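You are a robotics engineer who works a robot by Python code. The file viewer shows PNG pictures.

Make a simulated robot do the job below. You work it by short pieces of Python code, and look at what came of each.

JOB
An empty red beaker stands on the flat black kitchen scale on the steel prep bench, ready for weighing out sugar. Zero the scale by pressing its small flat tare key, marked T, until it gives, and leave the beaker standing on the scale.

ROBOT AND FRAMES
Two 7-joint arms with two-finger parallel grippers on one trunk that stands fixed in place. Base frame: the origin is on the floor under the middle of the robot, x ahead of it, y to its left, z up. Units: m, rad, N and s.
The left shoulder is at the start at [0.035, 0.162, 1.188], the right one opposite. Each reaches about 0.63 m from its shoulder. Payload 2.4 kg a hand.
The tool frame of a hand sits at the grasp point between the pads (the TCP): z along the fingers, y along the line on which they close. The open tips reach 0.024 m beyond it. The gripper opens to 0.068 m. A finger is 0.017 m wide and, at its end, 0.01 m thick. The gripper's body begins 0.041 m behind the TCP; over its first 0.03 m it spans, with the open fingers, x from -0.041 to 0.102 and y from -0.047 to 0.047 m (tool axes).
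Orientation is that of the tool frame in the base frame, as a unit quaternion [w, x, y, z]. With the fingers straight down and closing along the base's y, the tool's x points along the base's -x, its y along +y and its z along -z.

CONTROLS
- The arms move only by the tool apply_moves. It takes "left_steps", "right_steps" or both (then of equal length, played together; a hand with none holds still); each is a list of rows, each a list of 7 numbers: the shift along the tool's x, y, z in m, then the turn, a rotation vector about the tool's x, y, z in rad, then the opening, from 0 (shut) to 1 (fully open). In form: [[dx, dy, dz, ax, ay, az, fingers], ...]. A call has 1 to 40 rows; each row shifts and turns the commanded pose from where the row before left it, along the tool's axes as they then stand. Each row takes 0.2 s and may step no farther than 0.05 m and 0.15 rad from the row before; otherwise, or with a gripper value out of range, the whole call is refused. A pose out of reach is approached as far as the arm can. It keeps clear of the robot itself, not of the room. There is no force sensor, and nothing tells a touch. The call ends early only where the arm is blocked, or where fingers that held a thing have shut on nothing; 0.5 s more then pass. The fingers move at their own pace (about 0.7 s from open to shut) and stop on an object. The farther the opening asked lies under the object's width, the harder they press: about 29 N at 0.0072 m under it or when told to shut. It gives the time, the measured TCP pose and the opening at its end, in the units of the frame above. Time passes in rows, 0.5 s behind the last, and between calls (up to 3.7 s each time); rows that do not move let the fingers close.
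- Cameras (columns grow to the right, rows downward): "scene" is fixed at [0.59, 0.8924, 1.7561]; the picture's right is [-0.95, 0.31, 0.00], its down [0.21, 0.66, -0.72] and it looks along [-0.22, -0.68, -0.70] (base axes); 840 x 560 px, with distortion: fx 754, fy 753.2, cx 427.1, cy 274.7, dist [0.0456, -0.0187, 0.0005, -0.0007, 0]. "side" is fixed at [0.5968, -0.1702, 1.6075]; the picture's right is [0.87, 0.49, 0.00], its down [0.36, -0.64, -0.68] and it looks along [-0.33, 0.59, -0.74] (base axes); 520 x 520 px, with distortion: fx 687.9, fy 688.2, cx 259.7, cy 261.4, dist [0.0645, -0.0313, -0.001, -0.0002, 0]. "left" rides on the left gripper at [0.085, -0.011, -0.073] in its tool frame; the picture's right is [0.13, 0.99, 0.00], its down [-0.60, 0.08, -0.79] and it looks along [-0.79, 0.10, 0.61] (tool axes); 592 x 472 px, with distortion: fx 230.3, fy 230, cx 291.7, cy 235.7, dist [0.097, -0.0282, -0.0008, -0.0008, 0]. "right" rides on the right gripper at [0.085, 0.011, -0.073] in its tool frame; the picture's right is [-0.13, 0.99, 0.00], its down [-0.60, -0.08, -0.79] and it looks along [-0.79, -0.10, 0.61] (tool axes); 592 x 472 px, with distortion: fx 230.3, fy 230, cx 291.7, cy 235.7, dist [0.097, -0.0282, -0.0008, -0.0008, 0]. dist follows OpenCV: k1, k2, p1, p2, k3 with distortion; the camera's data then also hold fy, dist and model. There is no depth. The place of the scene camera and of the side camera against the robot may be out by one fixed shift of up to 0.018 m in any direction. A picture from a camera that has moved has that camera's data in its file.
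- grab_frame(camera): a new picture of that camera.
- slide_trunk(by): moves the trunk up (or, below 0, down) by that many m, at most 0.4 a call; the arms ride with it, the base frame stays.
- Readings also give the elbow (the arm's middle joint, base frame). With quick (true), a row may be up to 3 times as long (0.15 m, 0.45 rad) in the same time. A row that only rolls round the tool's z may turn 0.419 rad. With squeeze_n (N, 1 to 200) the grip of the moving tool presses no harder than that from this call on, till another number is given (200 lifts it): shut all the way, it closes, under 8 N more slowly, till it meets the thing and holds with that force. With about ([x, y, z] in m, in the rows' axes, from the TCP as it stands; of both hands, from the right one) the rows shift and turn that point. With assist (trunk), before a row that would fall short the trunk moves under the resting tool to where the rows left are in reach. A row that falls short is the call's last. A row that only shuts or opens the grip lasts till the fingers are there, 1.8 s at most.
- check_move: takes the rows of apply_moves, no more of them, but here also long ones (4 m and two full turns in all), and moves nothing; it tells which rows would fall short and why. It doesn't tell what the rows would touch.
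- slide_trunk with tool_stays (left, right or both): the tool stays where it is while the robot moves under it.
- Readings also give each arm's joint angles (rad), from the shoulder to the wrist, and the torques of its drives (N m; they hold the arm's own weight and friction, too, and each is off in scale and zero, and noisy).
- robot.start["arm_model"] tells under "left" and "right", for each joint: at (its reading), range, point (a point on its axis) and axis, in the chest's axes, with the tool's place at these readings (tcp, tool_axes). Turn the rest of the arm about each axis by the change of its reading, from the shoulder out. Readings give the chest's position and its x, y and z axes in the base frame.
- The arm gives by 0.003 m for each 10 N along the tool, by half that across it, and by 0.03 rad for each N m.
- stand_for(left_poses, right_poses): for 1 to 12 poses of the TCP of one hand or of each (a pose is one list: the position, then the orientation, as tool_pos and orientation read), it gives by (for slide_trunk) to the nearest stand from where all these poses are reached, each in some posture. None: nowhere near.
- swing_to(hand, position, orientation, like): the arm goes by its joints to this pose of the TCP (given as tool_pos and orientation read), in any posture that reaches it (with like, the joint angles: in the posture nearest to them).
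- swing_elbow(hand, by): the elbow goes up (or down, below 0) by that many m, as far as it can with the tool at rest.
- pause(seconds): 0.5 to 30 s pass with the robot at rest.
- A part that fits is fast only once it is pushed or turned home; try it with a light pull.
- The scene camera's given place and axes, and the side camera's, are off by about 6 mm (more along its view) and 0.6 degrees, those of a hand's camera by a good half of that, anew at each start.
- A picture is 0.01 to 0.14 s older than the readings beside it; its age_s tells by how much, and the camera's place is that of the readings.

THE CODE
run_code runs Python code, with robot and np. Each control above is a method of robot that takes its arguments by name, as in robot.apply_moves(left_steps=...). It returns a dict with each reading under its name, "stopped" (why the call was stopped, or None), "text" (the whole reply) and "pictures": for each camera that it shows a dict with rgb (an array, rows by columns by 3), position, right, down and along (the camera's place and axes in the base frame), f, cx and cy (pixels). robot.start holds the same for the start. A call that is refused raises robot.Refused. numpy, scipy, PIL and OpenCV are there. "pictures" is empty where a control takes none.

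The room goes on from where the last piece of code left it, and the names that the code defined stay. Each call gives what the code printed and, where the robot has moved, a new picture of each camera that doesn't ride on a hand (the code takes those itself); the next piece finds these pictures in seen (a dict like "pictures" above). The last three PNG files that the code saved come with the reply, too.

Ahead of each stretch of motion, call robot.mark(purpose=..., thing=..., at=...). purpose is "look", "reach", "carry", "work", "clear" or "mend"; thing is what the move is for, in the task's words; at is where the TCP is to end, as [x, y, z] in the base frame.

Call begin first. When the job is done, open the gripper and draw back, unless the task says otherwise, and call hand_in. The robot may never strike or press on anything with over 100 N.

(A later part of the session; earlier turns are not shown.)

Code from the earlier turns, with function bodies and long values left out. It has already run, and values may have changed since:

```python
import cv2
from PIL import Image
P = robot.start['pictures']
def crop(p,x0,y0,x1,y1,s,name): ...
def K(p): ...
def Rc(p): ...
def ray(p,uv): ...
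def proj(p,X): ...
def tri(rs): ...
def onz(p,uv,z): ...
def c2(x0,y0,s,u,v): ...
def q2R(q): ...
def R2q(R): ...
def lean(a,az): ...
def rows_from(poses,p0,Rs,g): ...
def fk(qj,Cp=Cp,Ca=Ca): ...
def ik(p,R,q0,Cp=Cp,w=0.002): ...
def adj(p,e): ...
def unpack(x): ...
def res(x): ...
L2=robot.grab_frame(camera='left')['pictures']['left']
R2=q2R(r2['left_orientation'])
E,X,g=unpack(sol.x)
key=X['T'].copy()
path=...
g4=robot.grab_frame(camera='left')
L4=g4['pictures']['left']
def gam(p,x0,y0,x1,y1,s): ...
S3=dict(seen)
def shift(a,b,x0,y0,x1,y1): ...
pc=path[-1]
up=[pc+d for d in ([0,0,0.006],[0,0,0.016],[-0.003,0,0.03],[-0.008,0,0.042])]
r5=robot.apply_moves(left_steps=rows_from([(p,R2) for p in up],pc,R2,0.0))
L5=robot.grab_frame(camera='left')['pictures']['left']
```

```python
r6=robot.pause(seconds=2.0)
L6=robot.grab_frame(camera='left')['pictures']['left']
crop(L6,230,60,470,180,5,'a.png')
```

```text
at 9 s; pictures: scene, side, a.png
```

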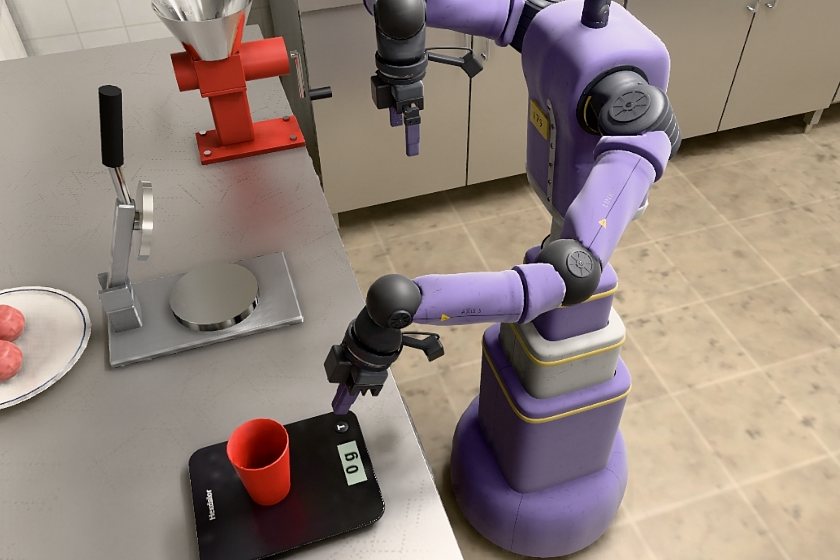

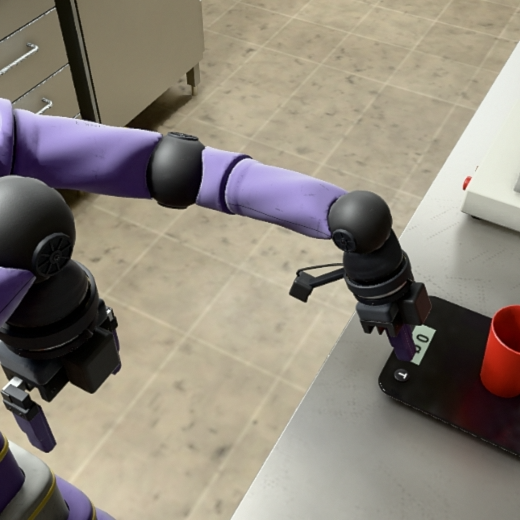

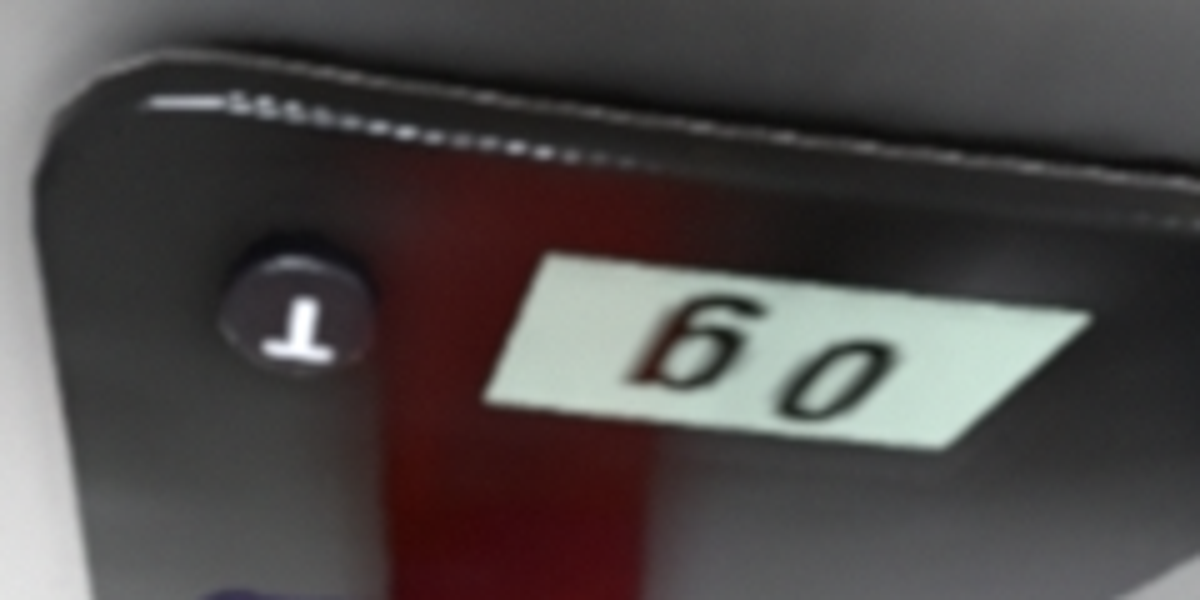

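```python
pc=up[-1];end=pc+[-0.10,0,0.10]
rows=rows_from([(pc+(end-pc)*s,R2) for s in (0.1,0.32,0.6,0.86,1.0)],pc,R2,1.0)
chk=robot.check_move(left_steps=rows);print(chk['text']);assert 'every row' in chk['text']
robot.mark(purpose='clear',thing='tare key of the scale',at=[float(v) for v in end])
r7=robot.apply_moves(left_steps=rows);print(r7['stopped'],r7['left_tool_pos'],r7['left_finger_gap'])
S=robot.grab_frame(camera='scene')['pictures']['scene']
print('beaker',shift(P['scene'],S,220,412,298,510))
crop(S,175,395,395,560,4,'a.png')
```

```text
every row is in reach
None [0.4043, 0.3156, 1.0822] 0.0678
beaker (1.0, array([-0.0074, -0.032 ], dtype=float32))
at 11 s; pictures: scene, side, a.png
```

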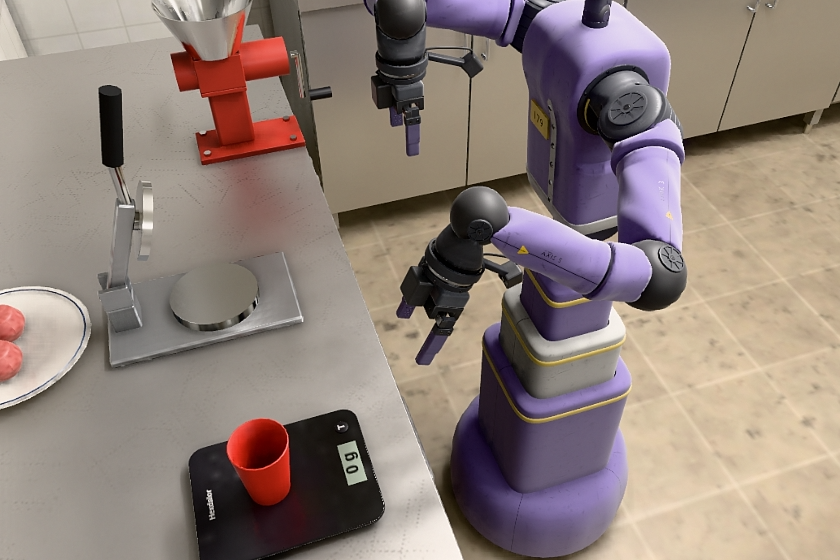

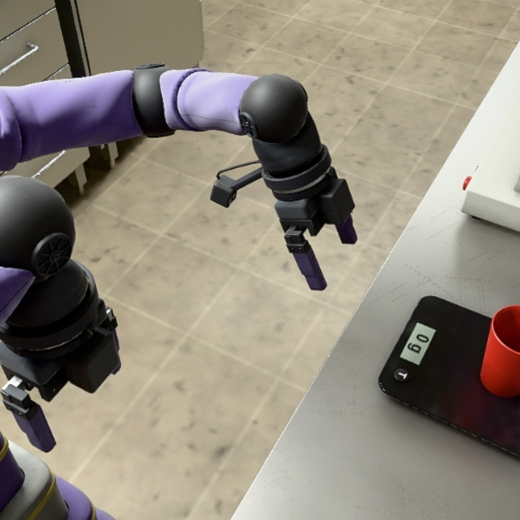

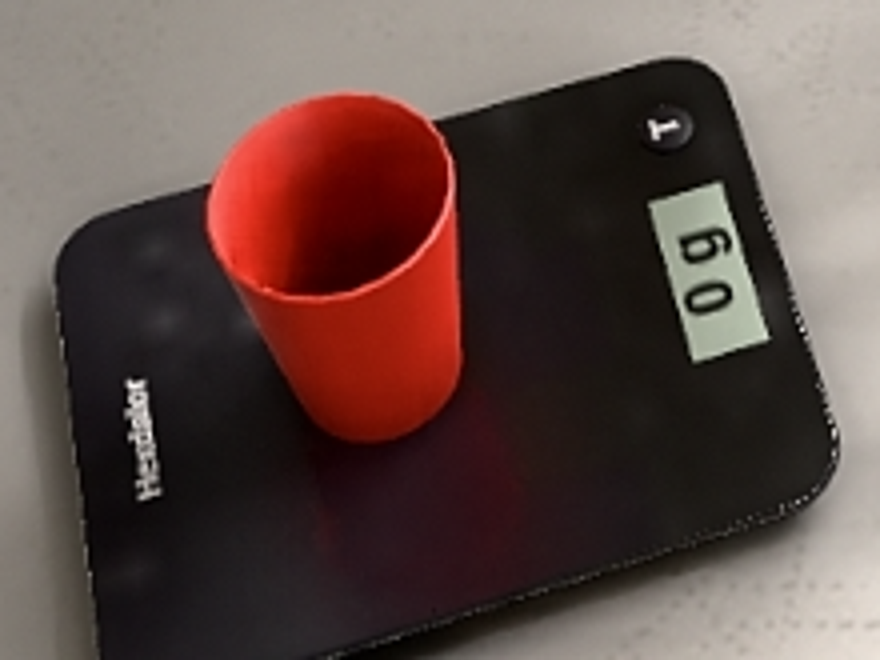

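Request:
hand_in()

```text
Handed in.
```

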